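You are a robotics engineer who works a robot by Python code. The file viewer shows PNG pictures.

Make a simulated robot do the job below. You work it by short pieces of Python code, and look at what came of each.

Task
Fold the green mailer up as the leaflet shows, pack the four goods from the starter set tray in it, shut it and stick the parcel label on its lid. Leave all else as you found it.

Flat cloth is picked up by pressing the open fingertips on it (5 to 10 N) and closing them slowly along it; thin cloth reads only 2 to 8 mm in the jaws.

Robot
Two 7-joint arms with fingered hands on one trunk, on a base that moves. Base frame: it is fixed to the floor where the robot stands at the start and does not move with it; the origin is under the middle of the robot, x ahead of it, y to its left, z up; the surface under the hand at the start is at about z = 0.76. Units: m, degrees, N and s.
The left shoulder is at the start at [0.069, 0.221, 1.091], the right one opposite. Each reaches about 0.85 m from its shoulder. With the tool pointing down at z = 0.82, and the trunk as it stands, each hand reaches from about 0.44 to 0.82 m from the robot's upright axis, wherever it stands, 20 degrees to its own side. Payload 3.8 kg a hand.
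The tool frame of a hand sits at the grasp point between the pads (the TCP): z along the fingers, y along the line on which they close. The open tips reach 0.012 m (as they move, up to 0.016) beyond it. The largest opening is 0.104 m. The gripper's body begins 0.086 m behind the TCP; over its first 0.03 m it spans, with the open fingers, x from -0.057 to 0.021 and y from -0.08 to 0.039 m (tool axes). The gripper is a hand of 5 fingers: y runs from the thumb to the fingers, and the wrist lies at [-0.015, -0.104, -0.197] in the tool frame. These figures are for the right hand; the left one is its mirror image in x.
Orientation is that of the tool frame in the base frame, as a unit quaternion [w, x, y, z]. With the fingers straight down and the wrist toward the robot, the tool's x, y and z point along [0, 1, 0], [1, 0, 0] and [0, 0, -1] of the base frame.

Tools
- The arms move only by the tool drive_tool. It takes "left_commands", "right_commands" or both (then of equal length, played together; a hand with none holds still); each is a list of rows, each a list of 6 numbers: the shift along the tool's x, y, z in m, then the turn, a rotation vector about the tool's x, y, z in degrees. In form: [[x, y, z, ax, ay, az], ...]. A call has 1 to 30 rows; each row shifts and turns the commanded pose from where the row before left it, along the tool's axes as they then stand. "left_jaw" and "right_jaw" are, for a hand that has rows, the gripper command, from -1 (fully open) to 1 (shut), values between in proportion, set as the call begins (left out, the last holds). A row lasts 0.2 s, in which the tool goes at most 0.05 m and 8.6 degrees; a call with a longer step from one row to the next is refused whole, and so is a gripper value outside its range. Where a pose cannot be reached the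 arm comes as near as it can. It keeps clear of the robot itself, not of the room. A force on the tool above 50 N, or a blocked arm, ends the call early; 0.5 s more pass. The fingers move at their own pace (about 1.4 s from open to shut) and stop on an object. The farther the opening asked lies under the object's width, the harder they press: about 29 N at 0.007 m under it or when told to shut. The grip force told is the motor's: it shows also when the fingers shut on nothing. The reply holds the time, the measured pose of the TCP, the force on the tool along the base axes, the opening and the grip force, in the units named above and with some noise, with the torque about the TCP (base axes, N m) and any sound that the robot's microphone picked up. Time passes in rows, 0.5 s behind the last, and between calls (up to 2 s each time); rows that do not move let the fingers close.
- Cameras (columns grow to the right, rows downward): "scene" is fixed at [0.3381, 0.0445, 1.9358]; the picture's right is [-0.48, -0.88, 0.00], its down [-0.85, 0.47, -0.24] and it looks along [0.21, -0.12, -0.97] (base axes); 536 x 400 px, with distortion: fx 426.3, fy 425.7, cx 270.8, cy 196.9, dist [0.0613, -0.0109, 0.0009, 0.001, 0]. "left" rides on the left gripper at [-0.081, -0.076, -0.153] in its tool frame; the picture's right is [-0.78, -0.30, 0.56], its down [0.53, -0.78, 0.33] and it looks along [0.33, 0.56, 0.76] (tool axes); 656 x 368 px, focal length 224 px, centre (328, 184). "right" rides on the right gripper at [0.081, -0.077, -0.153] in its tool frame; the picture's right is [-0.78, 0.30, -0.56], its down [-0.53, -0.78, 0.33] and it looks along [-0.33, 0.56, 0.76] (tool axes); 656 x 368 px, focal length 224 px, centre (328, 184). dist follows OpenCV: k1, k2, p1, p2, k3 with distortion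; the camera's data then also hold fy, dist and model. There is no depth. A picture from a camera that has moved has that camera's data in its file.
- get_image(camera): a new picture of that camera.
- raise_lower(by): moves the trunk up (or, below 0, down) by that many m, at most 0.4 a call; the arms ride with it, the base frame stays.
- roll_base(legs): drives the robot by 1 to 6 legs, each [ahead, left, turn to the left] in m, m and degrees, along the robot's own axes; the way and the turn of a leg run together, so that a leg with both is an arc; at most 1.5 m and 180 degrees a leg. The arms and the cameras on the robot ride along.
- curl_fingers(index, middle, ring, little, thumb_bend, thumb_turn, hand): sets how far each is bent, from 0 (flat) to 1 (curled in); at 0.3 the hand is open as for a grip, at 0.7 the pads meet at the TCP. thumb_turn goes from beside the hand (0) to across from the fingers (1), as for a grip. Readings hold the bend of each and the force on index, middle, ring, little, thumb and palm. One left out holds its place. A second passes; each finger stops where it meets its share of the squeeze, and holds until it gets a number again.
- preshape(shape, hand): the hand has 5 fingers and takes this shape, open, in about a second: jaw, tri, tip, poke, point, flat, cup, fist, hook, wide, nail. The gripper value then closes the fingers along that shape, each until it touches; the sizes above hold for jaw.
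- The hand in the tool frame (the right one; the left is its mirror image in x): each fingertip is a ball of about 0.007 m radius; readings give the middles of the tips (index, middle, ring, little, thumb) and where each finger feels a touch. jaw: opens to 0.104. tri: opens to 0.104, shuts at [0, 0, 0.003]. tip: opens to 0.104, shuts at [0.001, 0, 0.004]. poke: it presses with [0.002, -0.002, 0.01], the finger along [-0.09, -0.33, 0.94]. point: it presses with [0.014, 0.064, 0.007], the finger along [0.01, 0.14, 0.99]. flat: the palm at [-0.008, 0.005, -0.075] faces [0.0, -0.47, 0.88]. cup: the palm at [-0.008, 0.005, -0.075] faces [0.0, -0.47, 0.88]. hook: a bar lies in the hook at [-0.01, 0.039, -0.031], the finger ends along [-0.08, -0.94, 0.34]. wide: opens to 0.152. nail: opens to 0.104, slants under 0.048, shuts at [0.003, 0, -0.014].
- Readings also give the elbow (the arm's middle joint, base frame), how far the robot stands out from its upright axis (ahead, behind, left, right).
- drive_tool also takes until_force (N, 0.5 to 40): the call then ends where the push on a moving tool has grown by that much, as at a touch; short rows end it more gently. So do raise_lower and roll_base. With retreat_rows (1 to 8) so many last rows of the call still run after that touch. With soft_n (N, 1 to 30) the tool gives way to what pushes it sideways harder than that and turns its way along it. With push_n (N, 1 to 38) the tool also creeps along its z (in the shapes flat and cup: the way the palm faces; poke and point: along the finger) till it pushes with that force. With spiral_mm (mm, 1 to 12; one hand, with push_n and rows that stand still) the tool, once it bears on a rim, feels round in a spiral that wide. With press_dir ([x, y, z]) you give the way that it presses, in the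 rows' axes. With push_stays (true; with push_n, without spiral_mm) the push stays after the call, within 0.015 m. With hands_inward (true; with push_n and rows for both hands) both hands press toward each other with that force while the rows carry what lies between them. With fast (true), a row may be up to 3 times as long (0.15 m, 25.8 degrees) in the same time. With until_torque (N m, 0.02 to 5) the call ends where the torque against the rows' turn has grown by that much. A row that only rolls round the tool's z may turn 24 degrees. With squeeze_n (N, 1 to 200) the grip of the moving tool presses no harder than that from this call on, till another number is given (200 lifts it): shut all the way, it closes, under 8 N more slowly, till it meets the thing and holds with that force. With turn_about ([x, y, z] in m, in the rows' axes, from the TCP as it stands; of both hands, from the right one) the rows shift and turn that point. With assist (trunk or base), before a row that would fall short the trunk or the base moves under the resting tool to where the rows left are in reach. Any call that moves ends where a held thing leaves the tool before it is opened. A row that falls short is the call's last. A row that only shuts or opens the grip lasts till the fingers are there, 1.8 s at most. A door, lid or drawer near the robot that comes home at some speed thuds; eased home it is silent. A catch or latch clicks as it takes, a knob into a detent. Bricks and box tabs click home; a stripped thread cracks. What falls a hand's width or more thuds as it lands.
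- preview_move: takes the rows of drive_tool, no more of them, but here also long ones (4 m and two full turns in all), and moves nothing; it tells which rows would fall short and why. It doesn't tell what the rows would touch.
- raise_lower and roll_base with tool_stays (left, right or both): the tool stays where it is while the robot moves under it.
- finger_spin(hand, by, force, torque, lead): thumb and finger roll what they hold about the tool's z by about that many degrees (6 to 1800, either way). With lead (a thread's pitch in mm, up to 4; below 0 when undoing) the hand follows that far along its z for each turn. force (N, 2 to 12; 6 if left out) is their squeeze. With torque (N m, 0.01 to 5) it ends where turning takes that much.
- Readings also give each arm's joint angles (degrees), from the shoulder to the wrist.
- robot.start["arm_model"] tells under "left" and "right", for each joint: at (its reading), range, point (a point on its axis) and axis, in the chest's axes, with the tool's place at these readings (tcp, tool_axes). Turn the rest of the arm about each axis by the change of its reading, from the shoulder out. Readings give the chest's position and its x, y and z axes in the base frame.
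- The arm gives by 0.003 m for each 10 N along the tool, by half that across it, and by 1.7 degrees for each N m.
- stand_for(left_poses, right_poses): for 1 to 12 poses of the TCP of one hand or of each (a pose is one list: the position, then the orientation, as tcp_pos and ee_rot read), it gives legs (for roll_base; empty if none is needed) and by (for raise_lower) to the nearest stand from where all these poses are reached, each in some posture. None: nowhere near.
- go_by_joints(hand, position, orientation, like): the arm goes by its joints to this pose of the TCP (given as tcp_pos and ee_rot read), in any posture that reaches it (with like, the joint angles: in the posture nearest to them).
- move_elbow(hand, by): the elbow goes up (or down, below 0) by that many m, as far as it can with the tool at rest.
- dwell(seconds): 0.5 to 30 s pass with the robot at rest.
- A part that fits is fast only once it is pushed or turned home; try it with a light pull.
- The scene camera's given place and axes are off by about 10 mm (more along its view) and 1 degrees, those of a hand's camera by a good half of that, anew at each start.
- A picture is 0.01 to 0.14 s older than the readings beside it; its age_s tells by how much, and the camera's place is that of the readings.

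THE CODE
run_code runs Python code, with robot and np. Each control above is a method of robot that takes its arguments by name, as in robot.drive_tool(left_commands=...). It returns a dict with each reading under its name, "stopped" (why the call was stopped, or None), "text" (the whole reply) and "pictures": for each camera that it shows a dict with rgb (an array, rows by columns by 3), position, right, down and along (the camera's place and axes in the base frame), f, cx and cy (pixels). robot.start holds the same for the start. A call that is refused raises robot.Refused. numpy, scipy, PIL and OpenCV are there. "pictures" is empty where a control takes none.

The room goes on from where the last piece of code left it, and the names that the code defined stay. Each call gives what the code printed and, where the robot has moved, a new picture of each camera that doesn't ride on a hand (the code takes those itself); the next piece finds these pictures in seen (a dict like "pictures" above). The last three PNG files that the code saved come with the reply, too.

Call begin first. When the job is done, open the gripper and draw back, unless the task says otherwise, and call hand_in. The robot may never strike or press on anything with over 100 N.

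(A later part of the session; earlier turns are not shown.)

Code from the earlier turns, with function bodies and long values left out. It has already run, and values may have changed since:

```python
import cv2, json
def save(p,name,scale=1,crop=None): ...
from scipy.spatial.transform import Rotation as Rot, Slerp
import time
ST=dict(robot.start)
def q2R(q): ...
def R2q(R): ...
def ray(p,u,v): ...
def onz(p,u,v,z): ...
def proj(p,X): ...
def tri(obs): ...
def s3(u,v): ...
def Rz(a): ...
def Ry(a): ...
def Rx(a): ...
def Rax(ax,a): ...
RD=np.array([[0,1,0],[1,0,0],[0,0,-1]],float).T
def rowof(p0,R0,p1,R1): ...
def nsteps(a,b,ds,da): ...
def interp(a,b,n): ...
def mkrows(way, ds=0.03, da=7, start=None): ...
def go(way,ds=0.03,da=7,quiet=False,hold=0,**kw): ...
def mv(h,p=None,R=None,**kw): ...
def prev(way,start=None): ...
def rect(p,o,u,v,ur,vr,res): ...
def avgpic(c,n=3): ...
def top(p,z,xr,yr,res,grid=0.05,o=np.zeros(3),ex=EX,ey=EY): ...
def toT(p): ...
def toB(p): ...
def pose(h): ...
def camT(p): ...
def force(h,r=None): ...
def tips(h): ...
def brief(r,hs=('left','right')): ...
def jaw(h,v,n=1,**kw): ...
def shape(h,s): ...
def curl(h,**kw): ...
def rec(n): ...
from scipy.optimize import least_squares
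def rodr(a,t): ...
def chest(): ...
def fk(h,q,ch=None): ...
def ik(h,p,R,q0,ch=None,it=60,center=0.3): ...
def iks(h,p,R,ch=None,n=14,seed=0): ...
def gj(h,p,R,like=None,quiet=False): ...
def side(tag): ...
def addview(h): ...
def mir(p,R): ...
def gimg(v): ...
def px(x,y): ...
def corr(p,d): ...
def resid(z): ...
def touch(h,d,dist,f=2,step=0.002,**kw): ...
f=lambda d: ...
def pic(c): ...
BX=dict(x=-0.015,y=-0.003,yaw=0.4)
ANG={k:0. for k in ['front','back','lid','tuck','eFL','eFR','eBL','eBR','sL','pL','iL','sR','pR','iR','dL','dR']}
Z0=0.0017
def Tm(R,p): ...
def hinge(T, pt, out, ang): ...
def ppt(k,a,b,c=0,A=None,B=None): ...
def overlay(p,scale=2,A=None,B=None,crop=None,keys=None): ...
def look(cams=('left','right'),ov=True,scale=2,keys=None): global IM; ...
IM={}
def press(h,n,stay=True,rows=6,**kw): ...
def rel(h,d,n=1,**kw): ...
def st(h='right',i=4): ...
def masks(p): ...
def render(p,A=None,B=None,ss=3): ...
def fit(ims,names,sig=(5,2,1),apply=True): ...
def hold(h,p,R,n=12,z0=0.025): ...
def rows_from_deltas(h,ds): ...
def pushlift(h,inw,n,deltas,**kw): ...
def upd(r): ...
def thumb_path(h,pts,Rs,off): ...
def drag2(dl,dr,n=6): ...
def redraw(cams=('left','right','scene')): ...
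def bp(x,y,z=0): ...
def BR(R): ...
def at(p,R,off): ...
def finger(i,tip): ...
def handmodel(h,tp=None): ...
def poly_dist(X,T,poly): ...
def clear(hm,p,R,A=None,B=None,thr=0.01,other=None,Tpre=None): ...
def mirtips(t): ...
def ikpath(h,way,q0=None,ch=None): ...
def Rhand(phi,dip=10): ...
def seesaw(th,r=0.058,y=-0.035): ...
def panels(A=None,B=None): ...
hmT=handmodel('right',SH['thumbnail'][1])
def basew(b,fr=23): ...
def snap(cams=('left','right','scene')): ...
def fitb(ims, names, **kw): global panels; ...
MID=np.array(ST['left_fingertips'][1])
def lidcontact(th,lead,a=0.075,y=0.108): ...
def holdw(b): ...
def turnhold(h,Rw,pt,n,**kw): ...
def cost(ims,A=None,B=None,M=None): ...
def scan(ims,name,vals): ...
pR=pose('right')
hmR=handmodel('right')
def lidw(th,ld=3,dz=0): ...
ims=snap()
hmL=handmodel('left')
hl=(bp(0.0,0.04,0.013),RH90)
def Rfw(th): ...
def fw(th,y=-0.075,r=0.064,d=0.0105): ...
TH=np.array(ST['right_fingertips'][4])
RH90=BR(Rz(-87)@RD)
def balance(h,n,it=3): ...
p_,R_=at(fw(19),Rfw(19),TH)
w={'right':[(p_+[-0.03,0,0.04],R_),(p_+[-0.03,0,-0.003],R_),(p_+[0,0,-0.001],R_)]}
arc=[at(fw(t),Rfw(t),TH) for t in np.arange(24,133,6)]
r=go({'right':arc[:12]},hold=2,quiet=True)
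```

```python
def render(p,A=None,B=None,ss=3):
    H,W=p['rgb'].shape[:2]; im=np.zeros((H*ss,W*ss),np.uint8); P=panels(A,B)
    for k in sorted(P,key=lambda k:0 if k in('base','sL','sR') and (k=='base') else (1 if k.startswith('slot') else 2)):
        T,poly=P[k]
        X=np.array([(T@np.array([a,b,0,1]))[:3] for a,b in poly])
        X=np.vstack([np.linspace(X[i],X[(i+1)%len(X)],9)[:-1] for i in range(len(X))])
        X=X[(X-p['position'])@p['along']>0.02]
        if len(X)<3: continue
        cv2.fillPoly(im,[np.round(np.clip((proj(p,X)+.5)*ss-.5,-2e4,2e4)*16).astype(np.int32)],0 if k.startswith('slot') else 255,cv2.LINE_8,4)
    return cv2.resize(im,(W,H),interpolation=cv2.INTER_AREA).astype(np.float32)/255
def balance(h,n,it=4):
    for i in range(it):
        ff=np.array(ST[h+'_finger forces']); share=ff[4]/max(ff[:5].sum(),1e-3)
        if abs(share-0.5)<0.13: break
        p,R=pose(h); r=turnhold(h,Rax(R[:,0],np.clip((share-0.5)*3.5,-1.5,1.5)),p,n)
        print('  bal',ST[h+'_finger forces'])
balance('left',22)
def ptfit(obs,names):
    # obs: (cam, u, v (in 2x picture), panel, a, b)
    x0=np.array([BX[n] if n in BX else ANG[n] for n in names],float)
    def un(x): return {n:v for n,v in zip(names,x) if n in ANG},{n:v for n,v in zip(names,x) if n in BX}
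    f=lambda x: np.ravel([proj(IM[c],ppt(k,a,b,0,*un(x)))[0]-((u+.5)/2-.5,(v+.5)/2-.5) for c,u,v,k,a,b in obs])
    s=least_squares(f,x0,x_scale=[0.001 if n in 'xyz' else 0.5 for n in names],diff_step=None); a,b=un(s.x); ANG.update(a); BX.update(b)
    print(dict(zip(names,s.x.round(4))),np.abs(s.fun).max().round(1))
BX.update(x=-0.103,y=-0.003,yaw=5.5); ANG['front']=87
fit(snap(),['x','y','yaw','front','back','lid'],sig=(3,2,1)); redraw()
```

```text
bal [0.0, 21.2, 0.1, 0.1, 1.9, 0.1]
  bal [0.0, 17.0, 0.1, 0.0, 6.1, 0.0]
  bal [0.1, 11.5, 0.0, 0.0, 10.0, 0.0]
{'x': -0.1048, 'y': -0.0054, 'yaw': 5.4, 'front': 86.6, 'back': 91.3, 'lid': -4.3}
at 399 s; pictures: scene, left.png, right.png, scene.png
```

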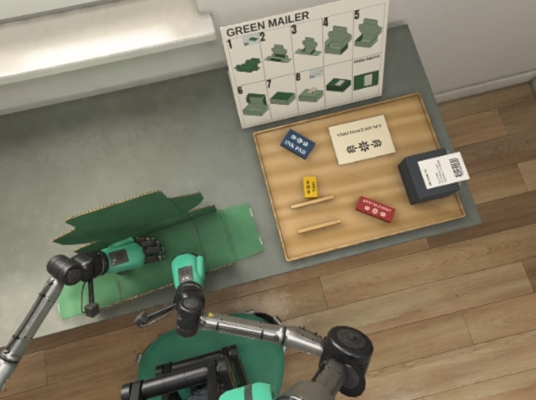

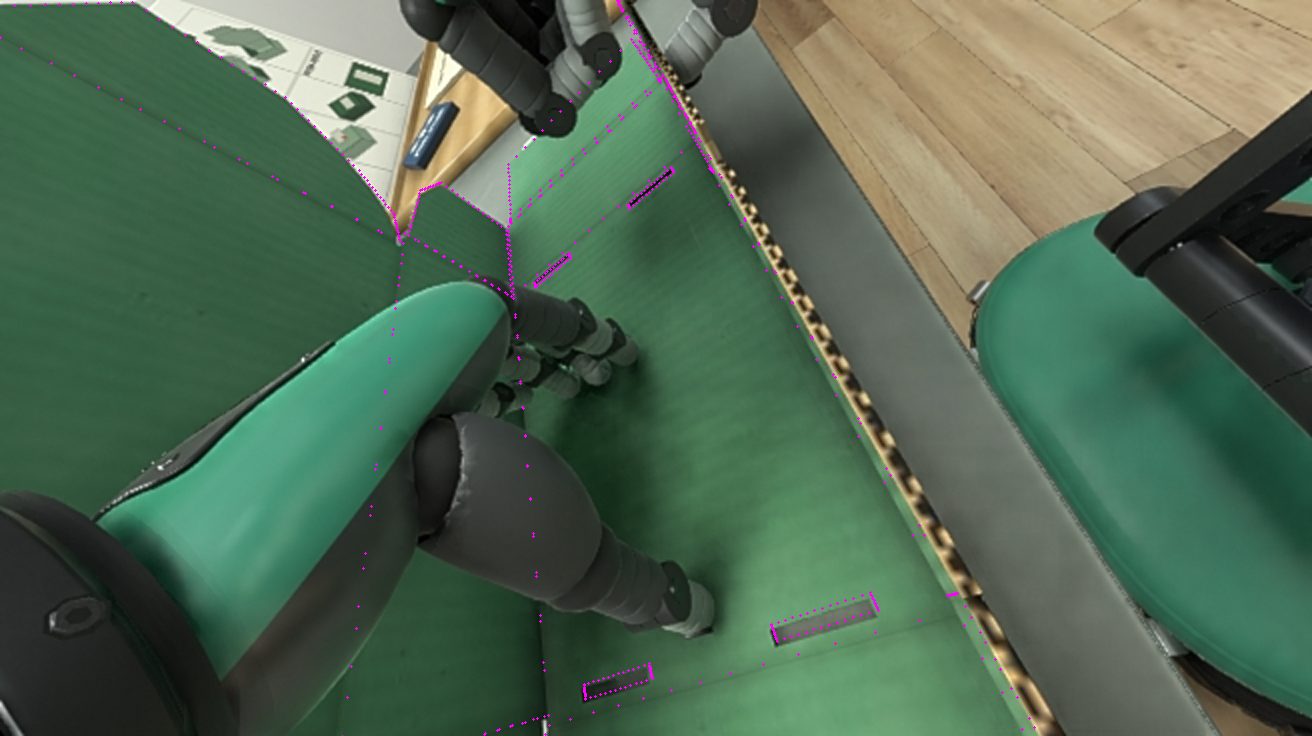

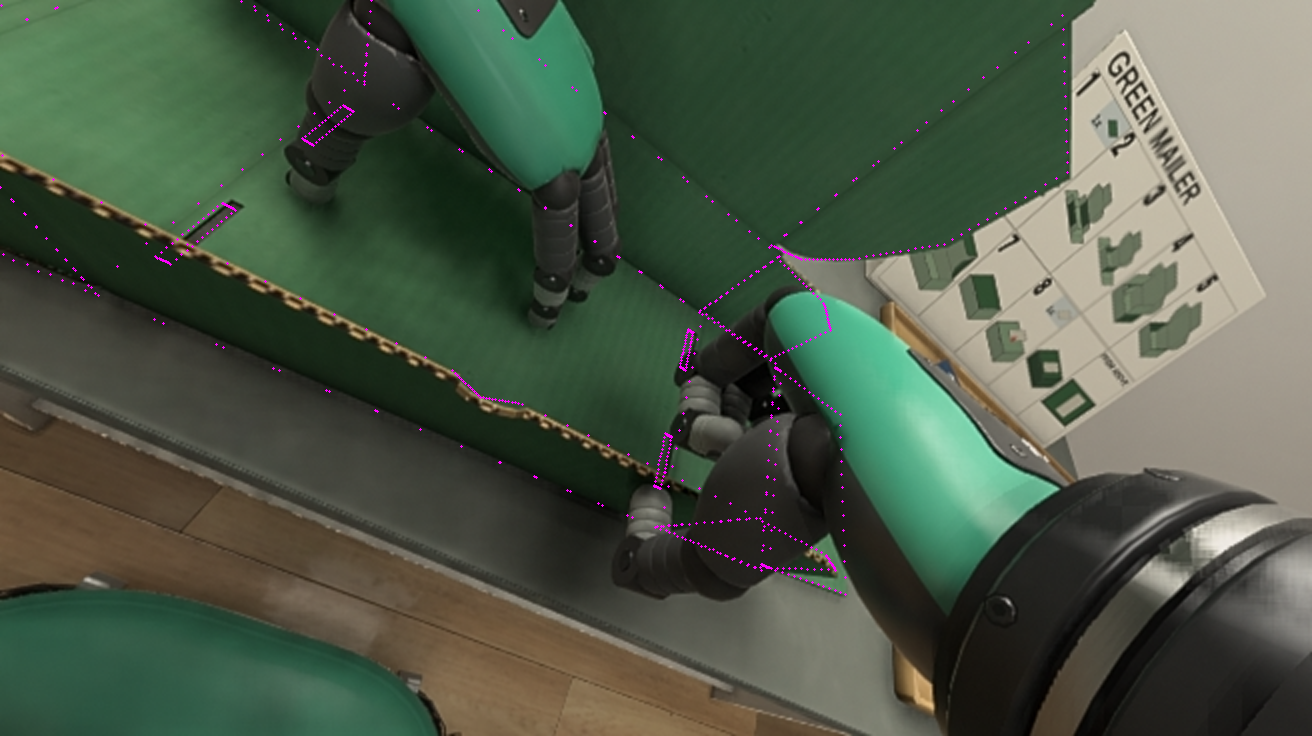

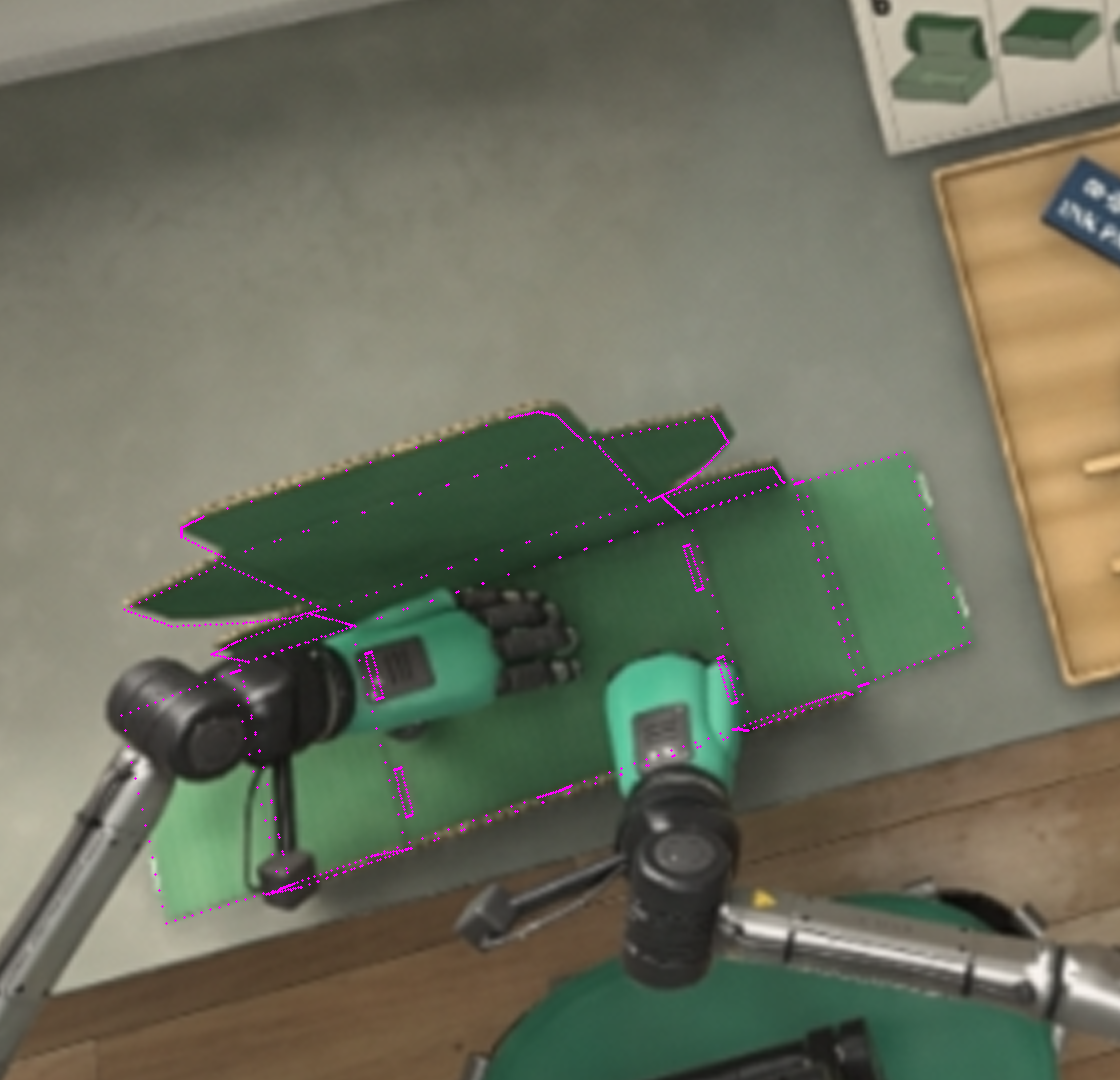

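```python
r=go({'right':[at(fw(t),Rfw(t),TH) for t in list(np.arange(96,133,6))+[135]]},hold=3,quiet=True); st(); brief(r,['left'])
ANG['front']=132; snap(['right']); save(overlay(IM['right']),'a.png')
r=go({'right':[at(fw(t),Rfw(t),TH) for t in np.arange(129,70,-6)]},hold=2,quiet=True); st()
ANG['front']=90
fit(snap(),['x','y','yaw','front','back','lid'],sig=(3,2,1)); redraw(['left','right'])
```

```text
right tip [-0.1377 -0.0835  0.0554] F [-4.5 -0.4  2.2] ff [0.1, 0.0, 0.0, 0.0, 4.8, 0.0] touch [None, None, None, None, [-0.0025, -0.0224, -0.0068]] 
left p [-0.1067  0.0341  0.0138] F [ 1.5 -1.3 22.2] w 0.0932 g 0.0 ff [0.1, 11.5, 0.0, 0.1, 10.1, 0.1] j [28, 30, -46, 94, 65, -62, -48]
right tip [-0.2021 -0.0915  0.0603] F [0.2 0.9 0.4] ff [0.0, 0.1, 0.0, 0.1, 0.0, 0.0] touch None 
{'x': -0.1077, 'y': -0.0047, 'yaw': 5.6, 'front': 92.5, 'back': 89.5, 'lid': -2.5}
at 405 s; pictures: scene, a.png, left.png, right.png
```

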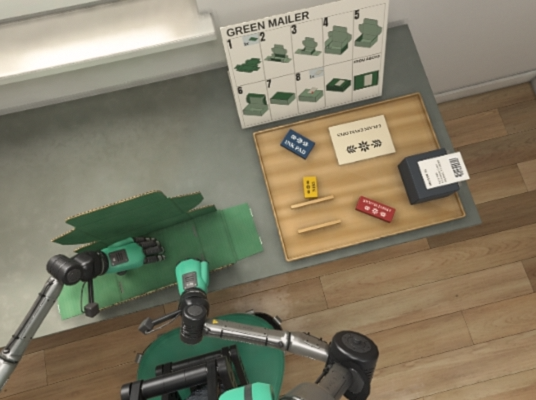

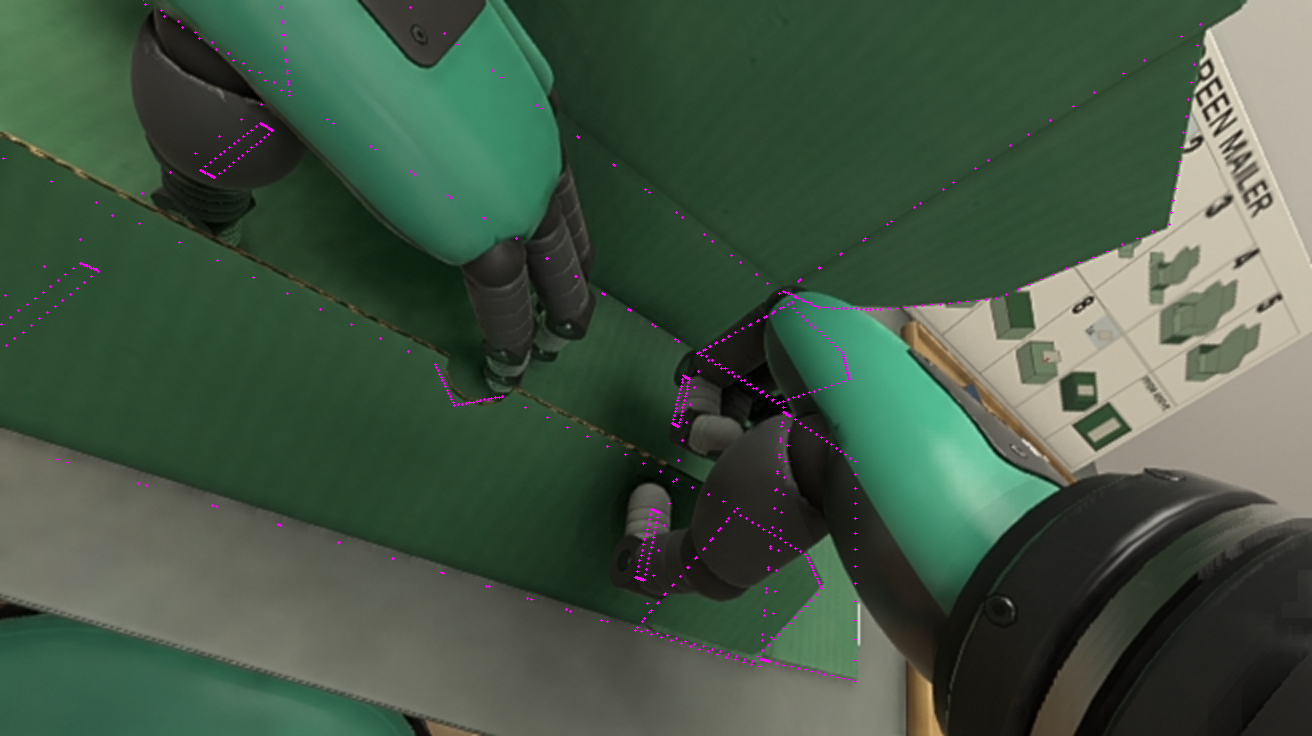

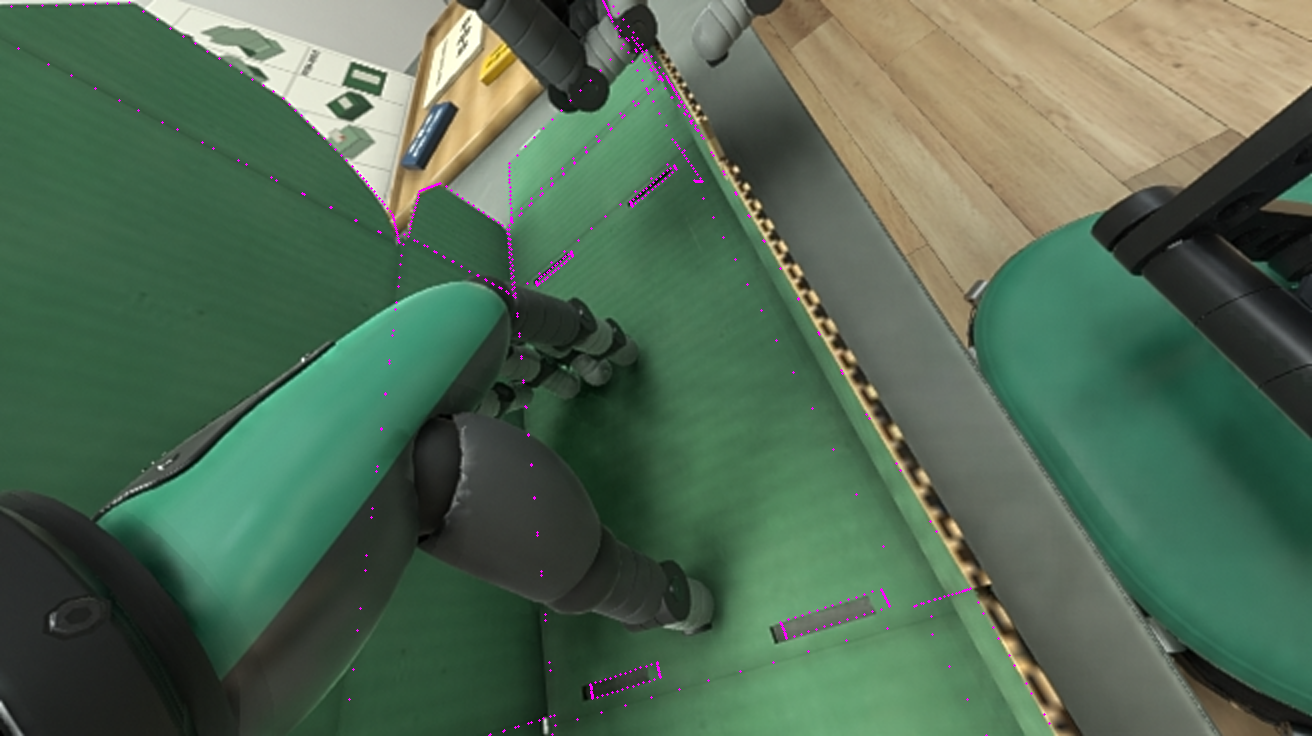

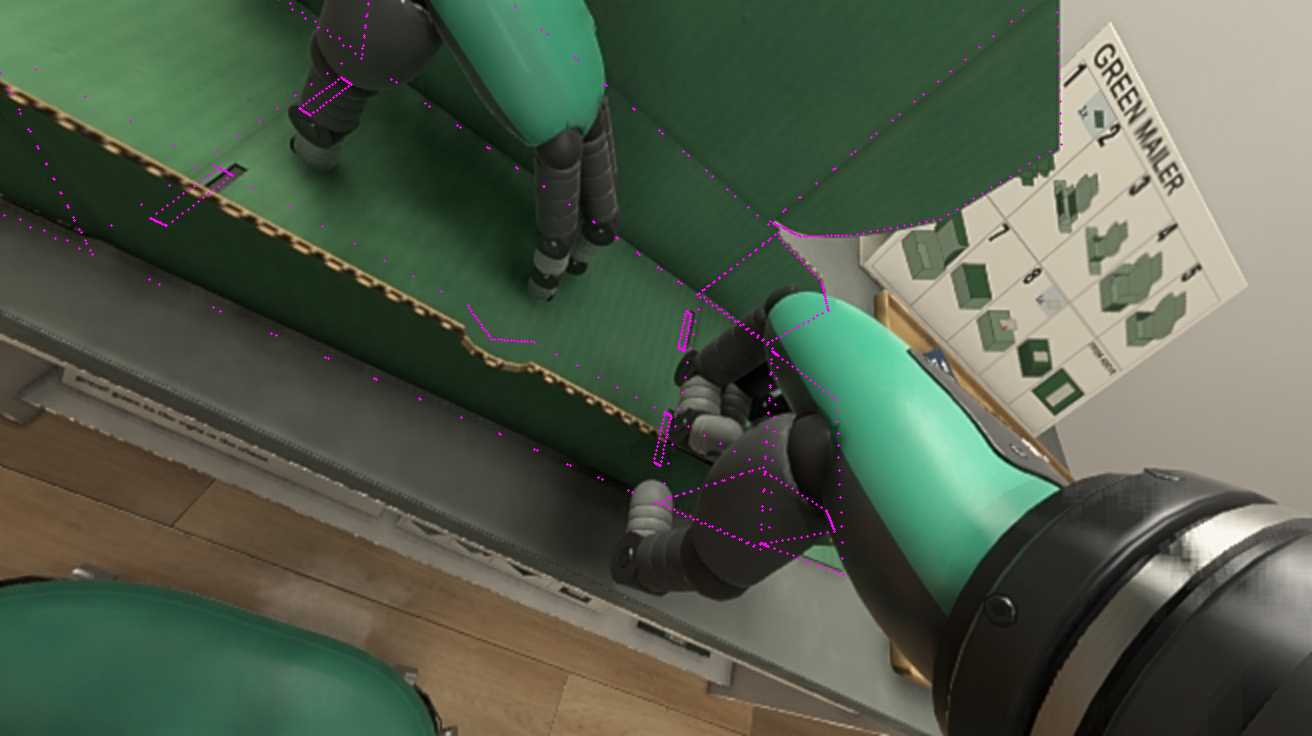

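```python
BX.update(x=-0.1045,y=-0.0054,yaw=5.4); ANG.update(back=91.3,lid=-4.3)
ptfit([('right',462,325,'front',0.075,-0.011),('right',533,366,'front',0.075,0.011)],['front'])
r=go({'right':[at(fw(t),Rfw(t),TH) for t in list(np.arange(84,139,6))+[141]]},hold=3,quiet=True); st()
r=go({'right':[at(fw(t),Rfw(t),TH) for t in np.arange(135,76,-6)]},hold=2,quiet=True); st()
ANG['front']=90
snap(); redraw(['left','right'])
```

```text
{'front': np.float64(84.4888)} 2.7
right tip [-0.1327 -0.0823  0.0506] F [-10.   -1.2   5.2] ff [0.0, 0.1, 0.1, 0.0, 10.0, 0.0] touch [None, None, None, None, [-0.0019, -0.0214, -0.0075]] 
right tip [-0.1941 -0.0899  0.06  ] F [ 0.6 -0.   1. ] ff [0.0, 0.4, 0.1, 0.0, 0.1, 0.0] touch [None, [-0.0092, -0.0038, -0.0295], None, None, None]
at 410 s; pictures: scene, left.png, right.png
```

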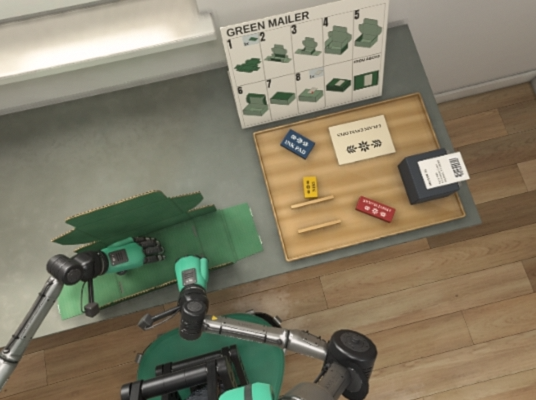

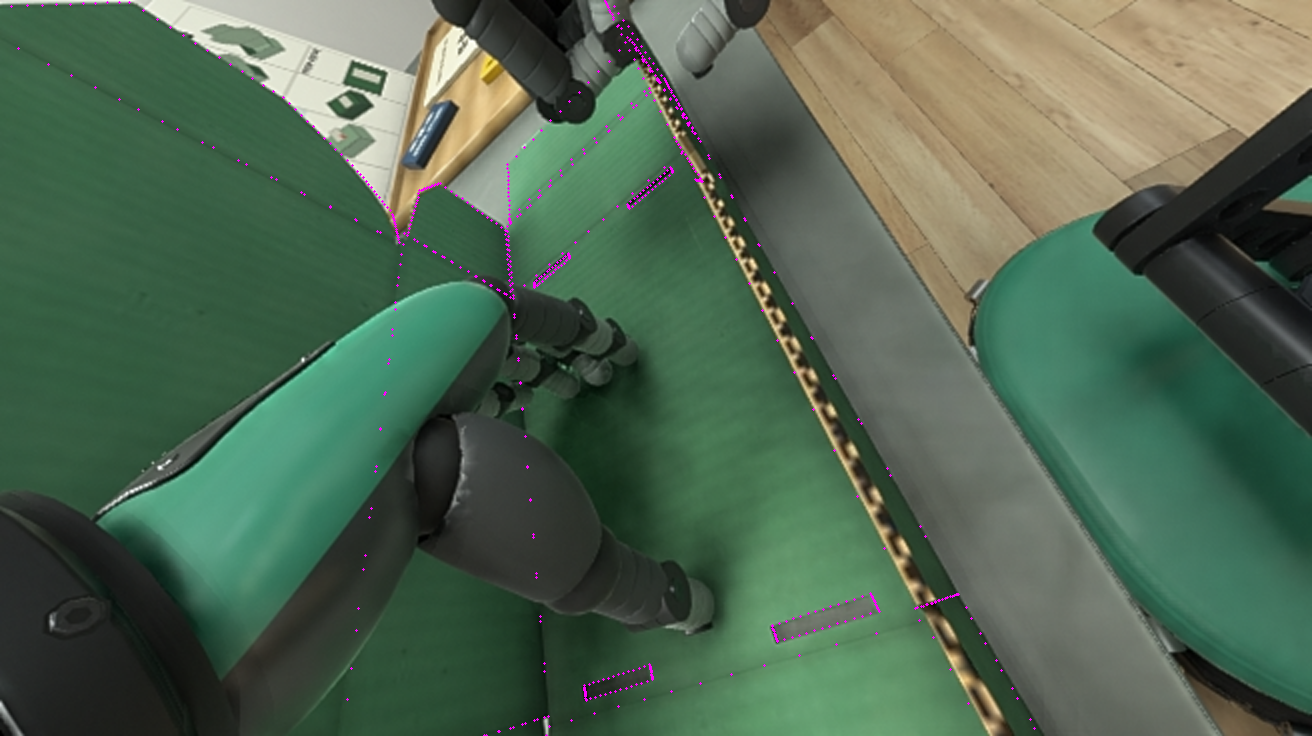

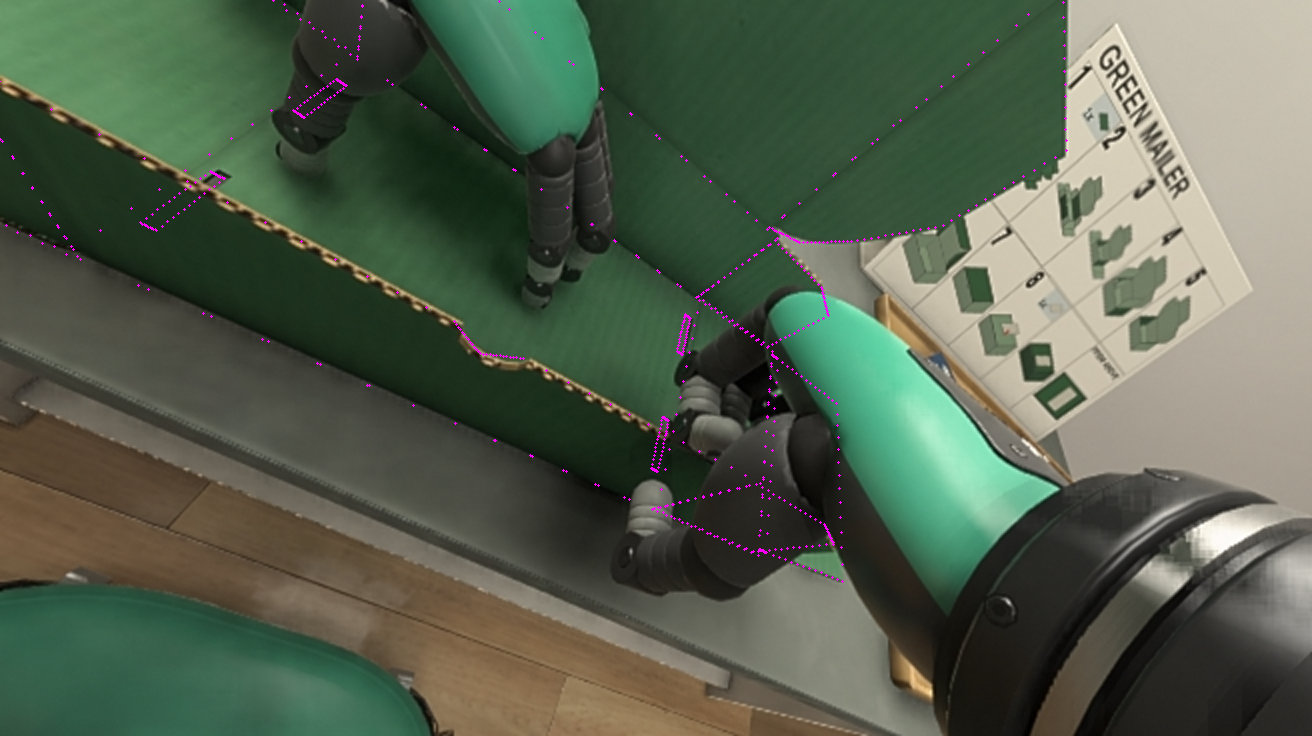

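```python
t=tips('right')[4]
go({'right':[at(t+[0.004,0,0.03],Rfw(80),TH),at(t+[0.0,-0.12,0.07],BR(Rz(30)@RD),TH)]},ds=0.015,quiet=True)
shape('right','poke'); curl('right',index=0.12); curl('right',index=0.12); rec('pointer')
def shoulder(h): return fk(h,ST[h+'_joint angles'])[2][1]
WR=lambda h:np.array([0.015 if h=='left' else -0.015,-0.104,-0.197])
def orients(h,yaws,pitches,rolls):
    s=1 if h=='right' else -1
    E=np.array([(y,p,r) for y in yaws for p in pitches for r in rolls],float)
    return E,np.array([BR(Rz(s*y)@Ry(p)@Rx(s*r)@RD) for y,p,r in E])
OBST=[]  # extra boxes (lo,hi)
def scoreall(h,hm,off,pt,Rs,A,B=None,free=(),other=None,want=0.012):
    P=pt-Rs@off
    X=(np.einsum('nij,kj->nki',Rs,hm[0])+P[:,None]).astype(np.float32); n,k,_=X.shape; Xf=X.reshape(-1,3); rad=np.tile(hm[1],n)
    D=np.where(Xf[:,0]>-0.27,Xf[:,2]-rad-0.001,1).reshape(n,k)
    D[:,np.isin(hm[2],[t for kk,t in free if kk=='table'])]=1
    for key,(T,poly) in panels(A,B).items():
        if key.startswith('slot'): continue
        V=np.array(poly); c=(T@np.r_[V.mean(0),0,1])[:3]; rr=np.linalg.norm(V-V.mean(0),axis=1).max()
        near=(np.linalg.norm(Xf-c,axis=1)<rr+rad+want)&(np.abs((Xf-T[:3,3])@T[:3,2])<rad+want)
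        d=np.ones(len(Xf)); d[near]=poly_dist(Xf[near],T,poly)-rad[near]-0.0008; d=d.reshape(n,k)
        fr=np.isin(hm[2],[t for kk,t in free if kk==key]); d[:,fr]+=want
        D=np.minimum(D,d)
    for lo,hi in OBST:
        D=np.minimum(D,(np.linalg.norm(np.maximum(np.maximum(lo-Xf,Xf-hi),0),axis=1)-rad).reshape(n,k)-0.01)
    if other is not None:
        from scipy.spatial import cKDTree
        Y=other[0][0]@other[2].T+other[1]; dd,ii=cKDTree(Y).query(Xf,k=3)
        D=np.minimum(D,((dd-other[0][1][ii]).min(1)-rad).reshape(n,k)-0.012)
    dmin=D.min(1)
    W=P+Rs@WR(h); sh=shoulder(h); L=np.linalg.norm(W-sh,axis=1)
    ax=Rs@np.array([0,0.6,0.8]); bend=np.degrees(np.arccos(np.clip(((W-sh)*ax).sum(1)/L,-1,1)))
    c=(np.maximum(want-dmin,0)/0.004)**2+(np.maximum(L-0.585,0)/0.008)**2+(np.maximum(0.31-L,0)/0.01)**2+(np.maximum(bend-75,0)/6)**2+(bend/90)**2
    return c,dmin
def plan(h,hm,off,steps,E,Rs,smooth=15,**kw):
    C=[];Dm=[]
    for pt,A in steps:
        c,d=scoreall(h,hm,off,pt,Rs,A,**kw); C.append(c);Dm.append(d)
    Q=Rot.from_matrix(Rs).as_quat(); ang=np.degrees(2*np.arccos(np.clip(np.abs(Q@Q.T),0,1))); TC=(ang/smooth)**2
    acc=C[0]; back=[]
    for c in C[1:]:
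        M=acc[:,None]+TC; back.append(M.argmin(0)); acc=M.min(0)+c
    i=int(acc.argmin()); idx=[i]
    for b in back[::-1]: i=int(b[i]); idx.append(i)
    idx=idx[::-1]
    print(' '.join('%s:%d'%(E[i].astype(int).tolist(),Dm[k][i]*1000) for k,i in enumerate(idx)),'cost',acc.min().round(1))
    return [at(pt,Rs[i],off) for (pt,A),i in zip(steps,idx)]
ims=snap(); ANG['front']=90; fit(ims,['x','y','yaw','back','lid'],sig=(3,2,1)); redraw(['right','scene'])
hmR=handmodel('right'); IDX=np.array(ST['right_fingertips'][0]); hmL=handmodel('left'); oL=(hmL,*pose('left'))
EARS={'eFL':1,'eFR':-1,'eBL':-1,'eBR':1}
def earpt(k,th,a=0.06,z=0.03,d=0.0085): return ppt(k,a,EARS[k]*z,-d,A={k:th})
print(earpt('eBR',0),earpt('eFR',0),earpt('eBL',0),earpt('eFL',0))
E,Rs=orients('right',range(-15,136,15),range(-30,61,15),range(-45,46,15))
OBST=[(np.array([0.2,-0.8,0]),np.array([0.45,-0.30,0.3])),(np.array([-0.2,-0.9,0]),np.array([0.2,-0.335,0.025]))]
t0=time.time()
THS=[-8,10,28,46,64,82,100,118,137]
wayBR=plan('right',hmR,IDX,[(earpt('eBR',t,z=0.025),{'eBR':max(t,0)}) for t in THS],E,Rs,free=[('eBR','indextip')],other=oL); print(time.time()-t0)
```

```text
pointer [0.33, 0.93, 0.94, 0.96, 1.0, 0.97] 0.0562 [[0.0073, 0.0548, 0.0035], [-0.009, -0.0037, -0.0466], [-0.0254, -0.0074, -0.0539], [-0.0363, -0.008, -0.061], [0.0082, -0.0024, -0.0395]]
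{'x': -0.1047, 'y': -0.0059, 'yaw': 5.1, 'back': 89.0, 'lid': -1.3}
[-0.0036 -0.1724  0.0315] [-0.1744 -0.1876  0.0317] [-0.0345  0.1758  0.0315] [-0.2054  0.1606  0.0317]
[0, 30, 45]:16 [0, 30, 45]:8 [0, 30, 45]:12 [-15, 30, 45]:12 [-15, 30, 45]:12 [-15, 30, 45]:12 [-15, 30, 45]:12 [-15, 30, 45]:10 [-15, 30, 45]:6 cost 6.8
1.3648934364318848
at 417 s; pictures: scene, right.png, scene.png
```

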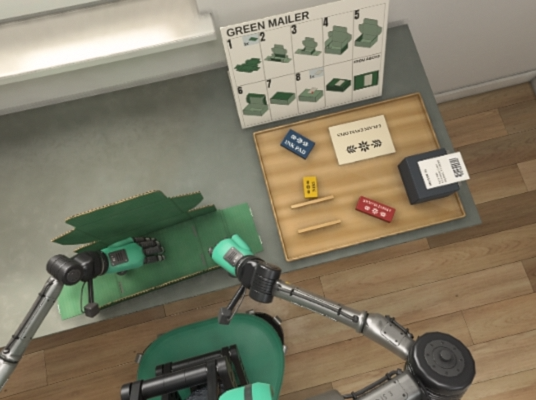

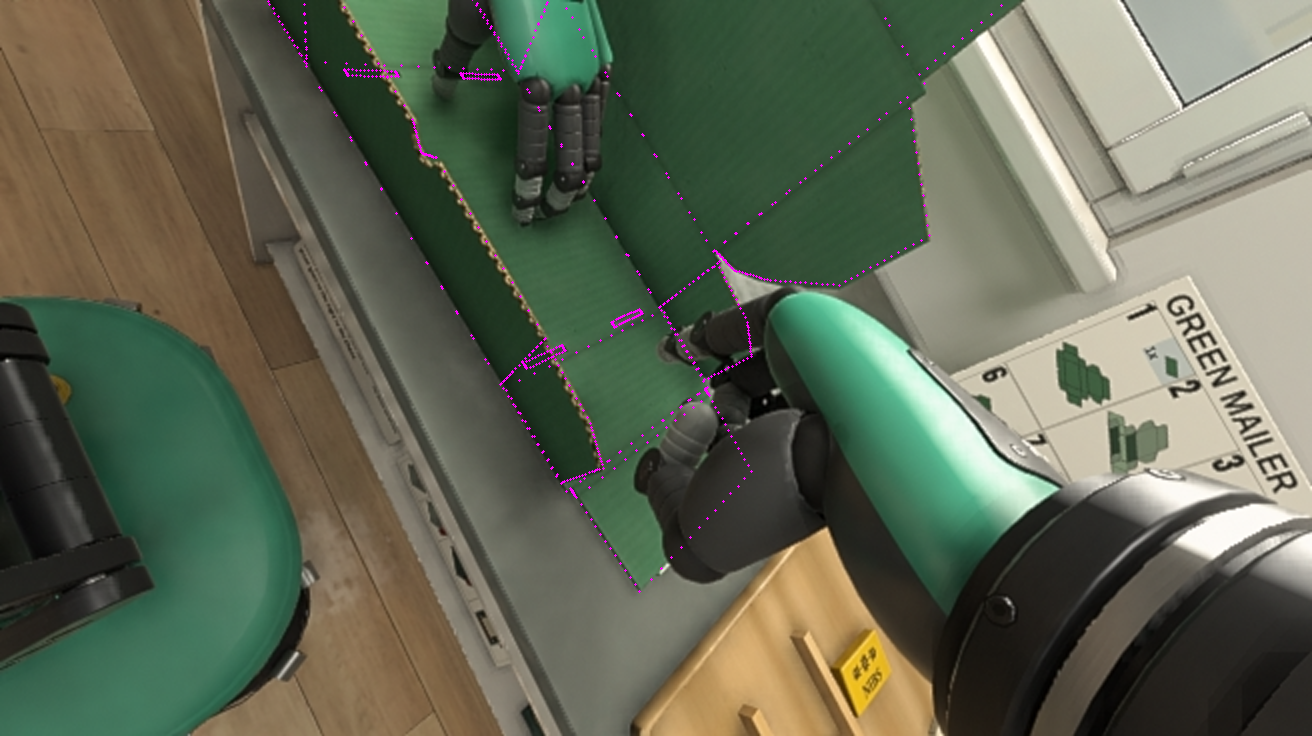

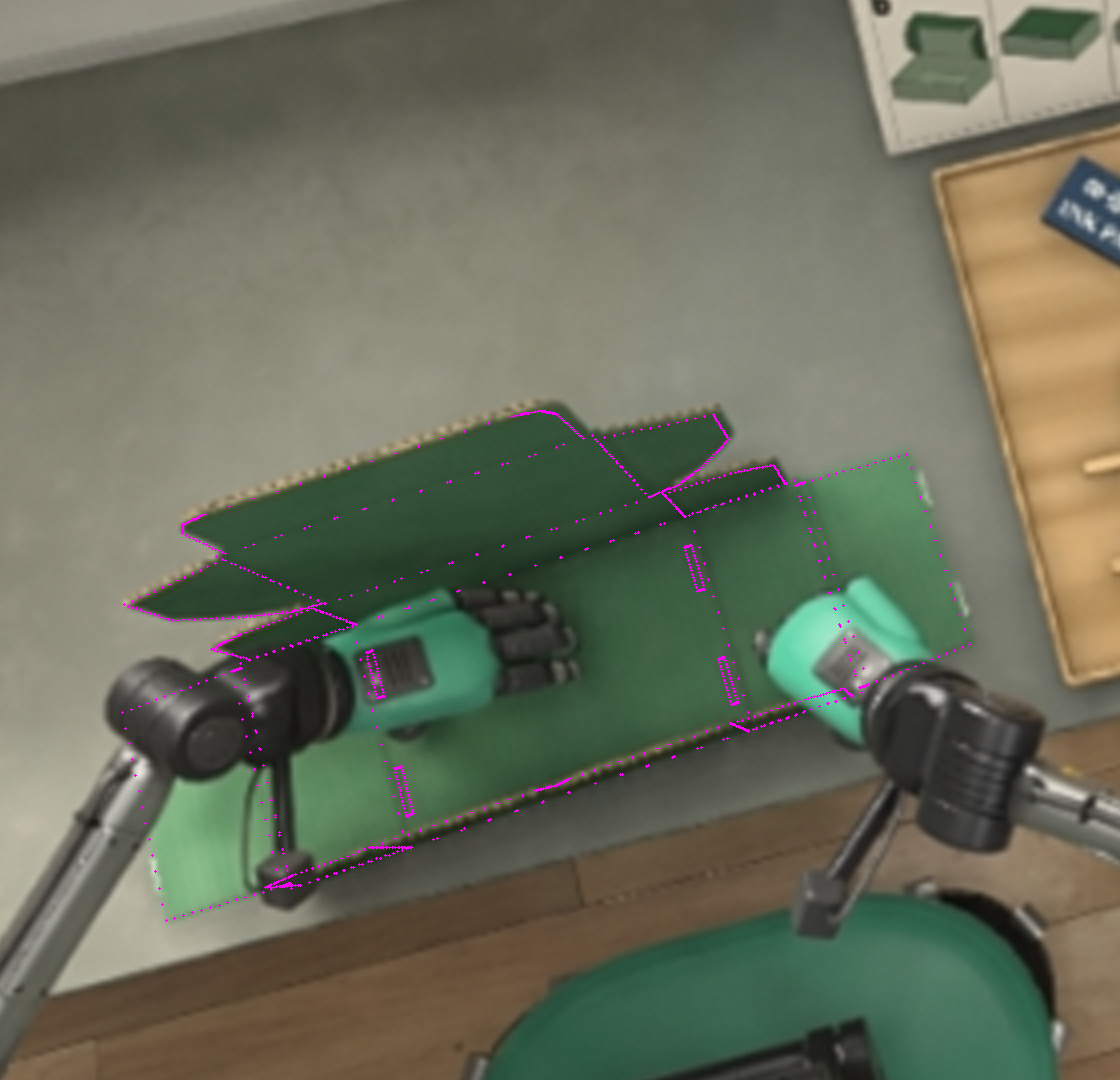

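```python
def check(h,hm,way,other=None,thr=0.006,A=None,skip=()):
    cur=pose(h); ok=True
    for j,w_ in enumerate(way):
        worst={}
        for q in interp(cur,w_,max(2,nsteps(cur,w_,0.01,5))):
            for d,k,t in clear(hm,*q,A=A,thr=thr,other=other):
                if (k.startswith('other') and d>15) or k in skip: continue
                worst[(k,t)]=min(d,worst.get((k,t),99))
            X=hm[0]@q[1].T+q[0]
            for i,(lo,hi) in enumerate(OBST):
                d=(np.linalg.norm(np.maximum(np.maximum(lo-X,X-hi),0),axis=1)-hm[1]).min()
                if d<thr+0.005: worst[('obst',i)]=min(int(d*1000),worst.get(('obst',i),99))
        if worst: print(' seg',j,worst); ok=False
        cur=w_
    return ok
def reach(way):
    w={h:(v if len(v)<=24 else v[::int(np.ceil(len(v)/24))]+v[-1:]) for h,v in way.items()}
    rows=mkrows(w,ds=10,da=170); r=robot.preview_move(**{h+'_commands':rows[h] for h in rows})
    ok='every row is in reach' in r['text']
    if not ok: print(r['text'])
    return ok
curl('right',index=0.12); rec('pointer')
hmR=handmodel('right'); IDX=np.array(ST['right_fingertips'][0])
E,Rs=orients('right',range(-30,121,15),range(-15,61,15),range(-30,61,15))
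wayBR=plan('right',hmR,IDX,[(earpt('eBR',t,z=0.025),{'eBR':max(t,0)}) for t in THS],E,Rs,free=[('eBR','indextip')],other=oL)
def off(w_,d): return (w_[0]+BR(np.eye(3))@np.array(d,float),w_[1])
app=[off(wayBR[0],[-0.04,-0.06,0.09]),off(wayBR[0],[0.0,-0.045,0.015]),wayBR[0]]
print(check('right',hmR,app,oL),reach({'right':app+wayBR}))
```

```text
pointer [0.19, 0.93, 0.94, 0.96, 1.0, 0.97] 0.0684 [[0.0098, 0.0734, -0.0048], [-0.009, -0.0037, -0.0466], [-0.0254, -0.0074, -0.0539], [-0.0363, -0.008, -0.061], [0.0082, -0.0024, -0.0395]]
[0, 45, 45]:14 [0, 45, 45]:7 [0, 45, 45]:10 [-15, 45, 45]:12 [-15, 45, 45]:12 [-15, 45, 45]:12 [-15, 45, 45]:12 [-30, 45, 45]:10 [-30, 45, 45]:9 cost 8.4
True True
at 418 s; pictures: scene
```

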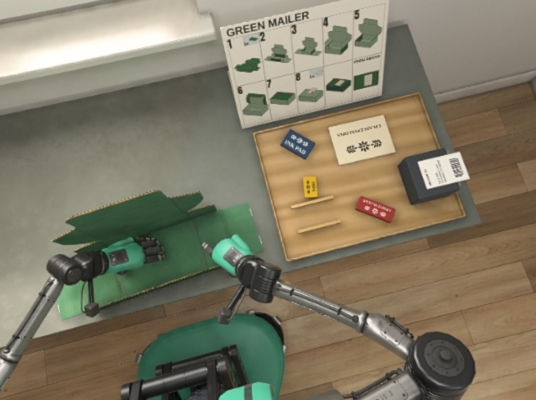

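```python
upd(robot.dwell(seconds=1.5)); rec('pointer')
hmR=handmodel('right'); IDX=np.array(ST['right_fingertips'][0])
wayBR=plan('right',hmR,IDX,[(earpt('eBR',t,z=0.025),{'eBR':max(t,0)}) for t in THS],E,Rs,free=[('eBR','indextip')],other=oL)
app=[off(wayBR[0],[-0.04,-0.06,0.09]),off(wayBR[0],[0.0,-0.045,0.015]),wayBR[0]]
assert check('right',hmR,app,oL) and reach({'right':app+wayBR})
go({'right':app},ds=0.02,quiet=True); st('right',0)
go({'right':wayBR[1:6]},ds=0.008,da=4,quiet=True); st('right',0)
ANG['eBR']=82; snap(); redraw()
```

```text
pointer [0.13, 0.93, 0.94, 0.96, 1.0, 0.97] 0.0745 [[0.0093, 0.0827, -0.0099], [-0.009, -0.0037, -0.0466], [-0.0254, -0.0074, -0.0539], [-0.0363, -0.008, -0.061], [0.0082, -0.0024, -0.0395]]
[0, 45, 45]:10 [0, 45, 45]:4 [0, 45, 45]:7 [0, 45, 60]:9 [0, 45, 60]:12 [0, 45, 60]:12 [0, 45, 60]:12 [0, 45, 60]:12 [0, 45, 60]:9 cost 12.7
right tip [ 0.0045 -0.1694  0.026 ] F [-1.  -0.6  0.1] ff [0.0, 0.0, 0.1, 0.0, 0.1, 0.0] touch None 
right tip [-0.0653 -0.1389  0.0282] F [ 0.6 -0.5  0.6] ff [0.9, 0.0, 0.0, 0.1, 0.1, 0.0] touch [[0.0152, 0.0881, -0.01], None, None, None, None]
at 428 s; pictures: scene, left.png, right.png, scene.png
```

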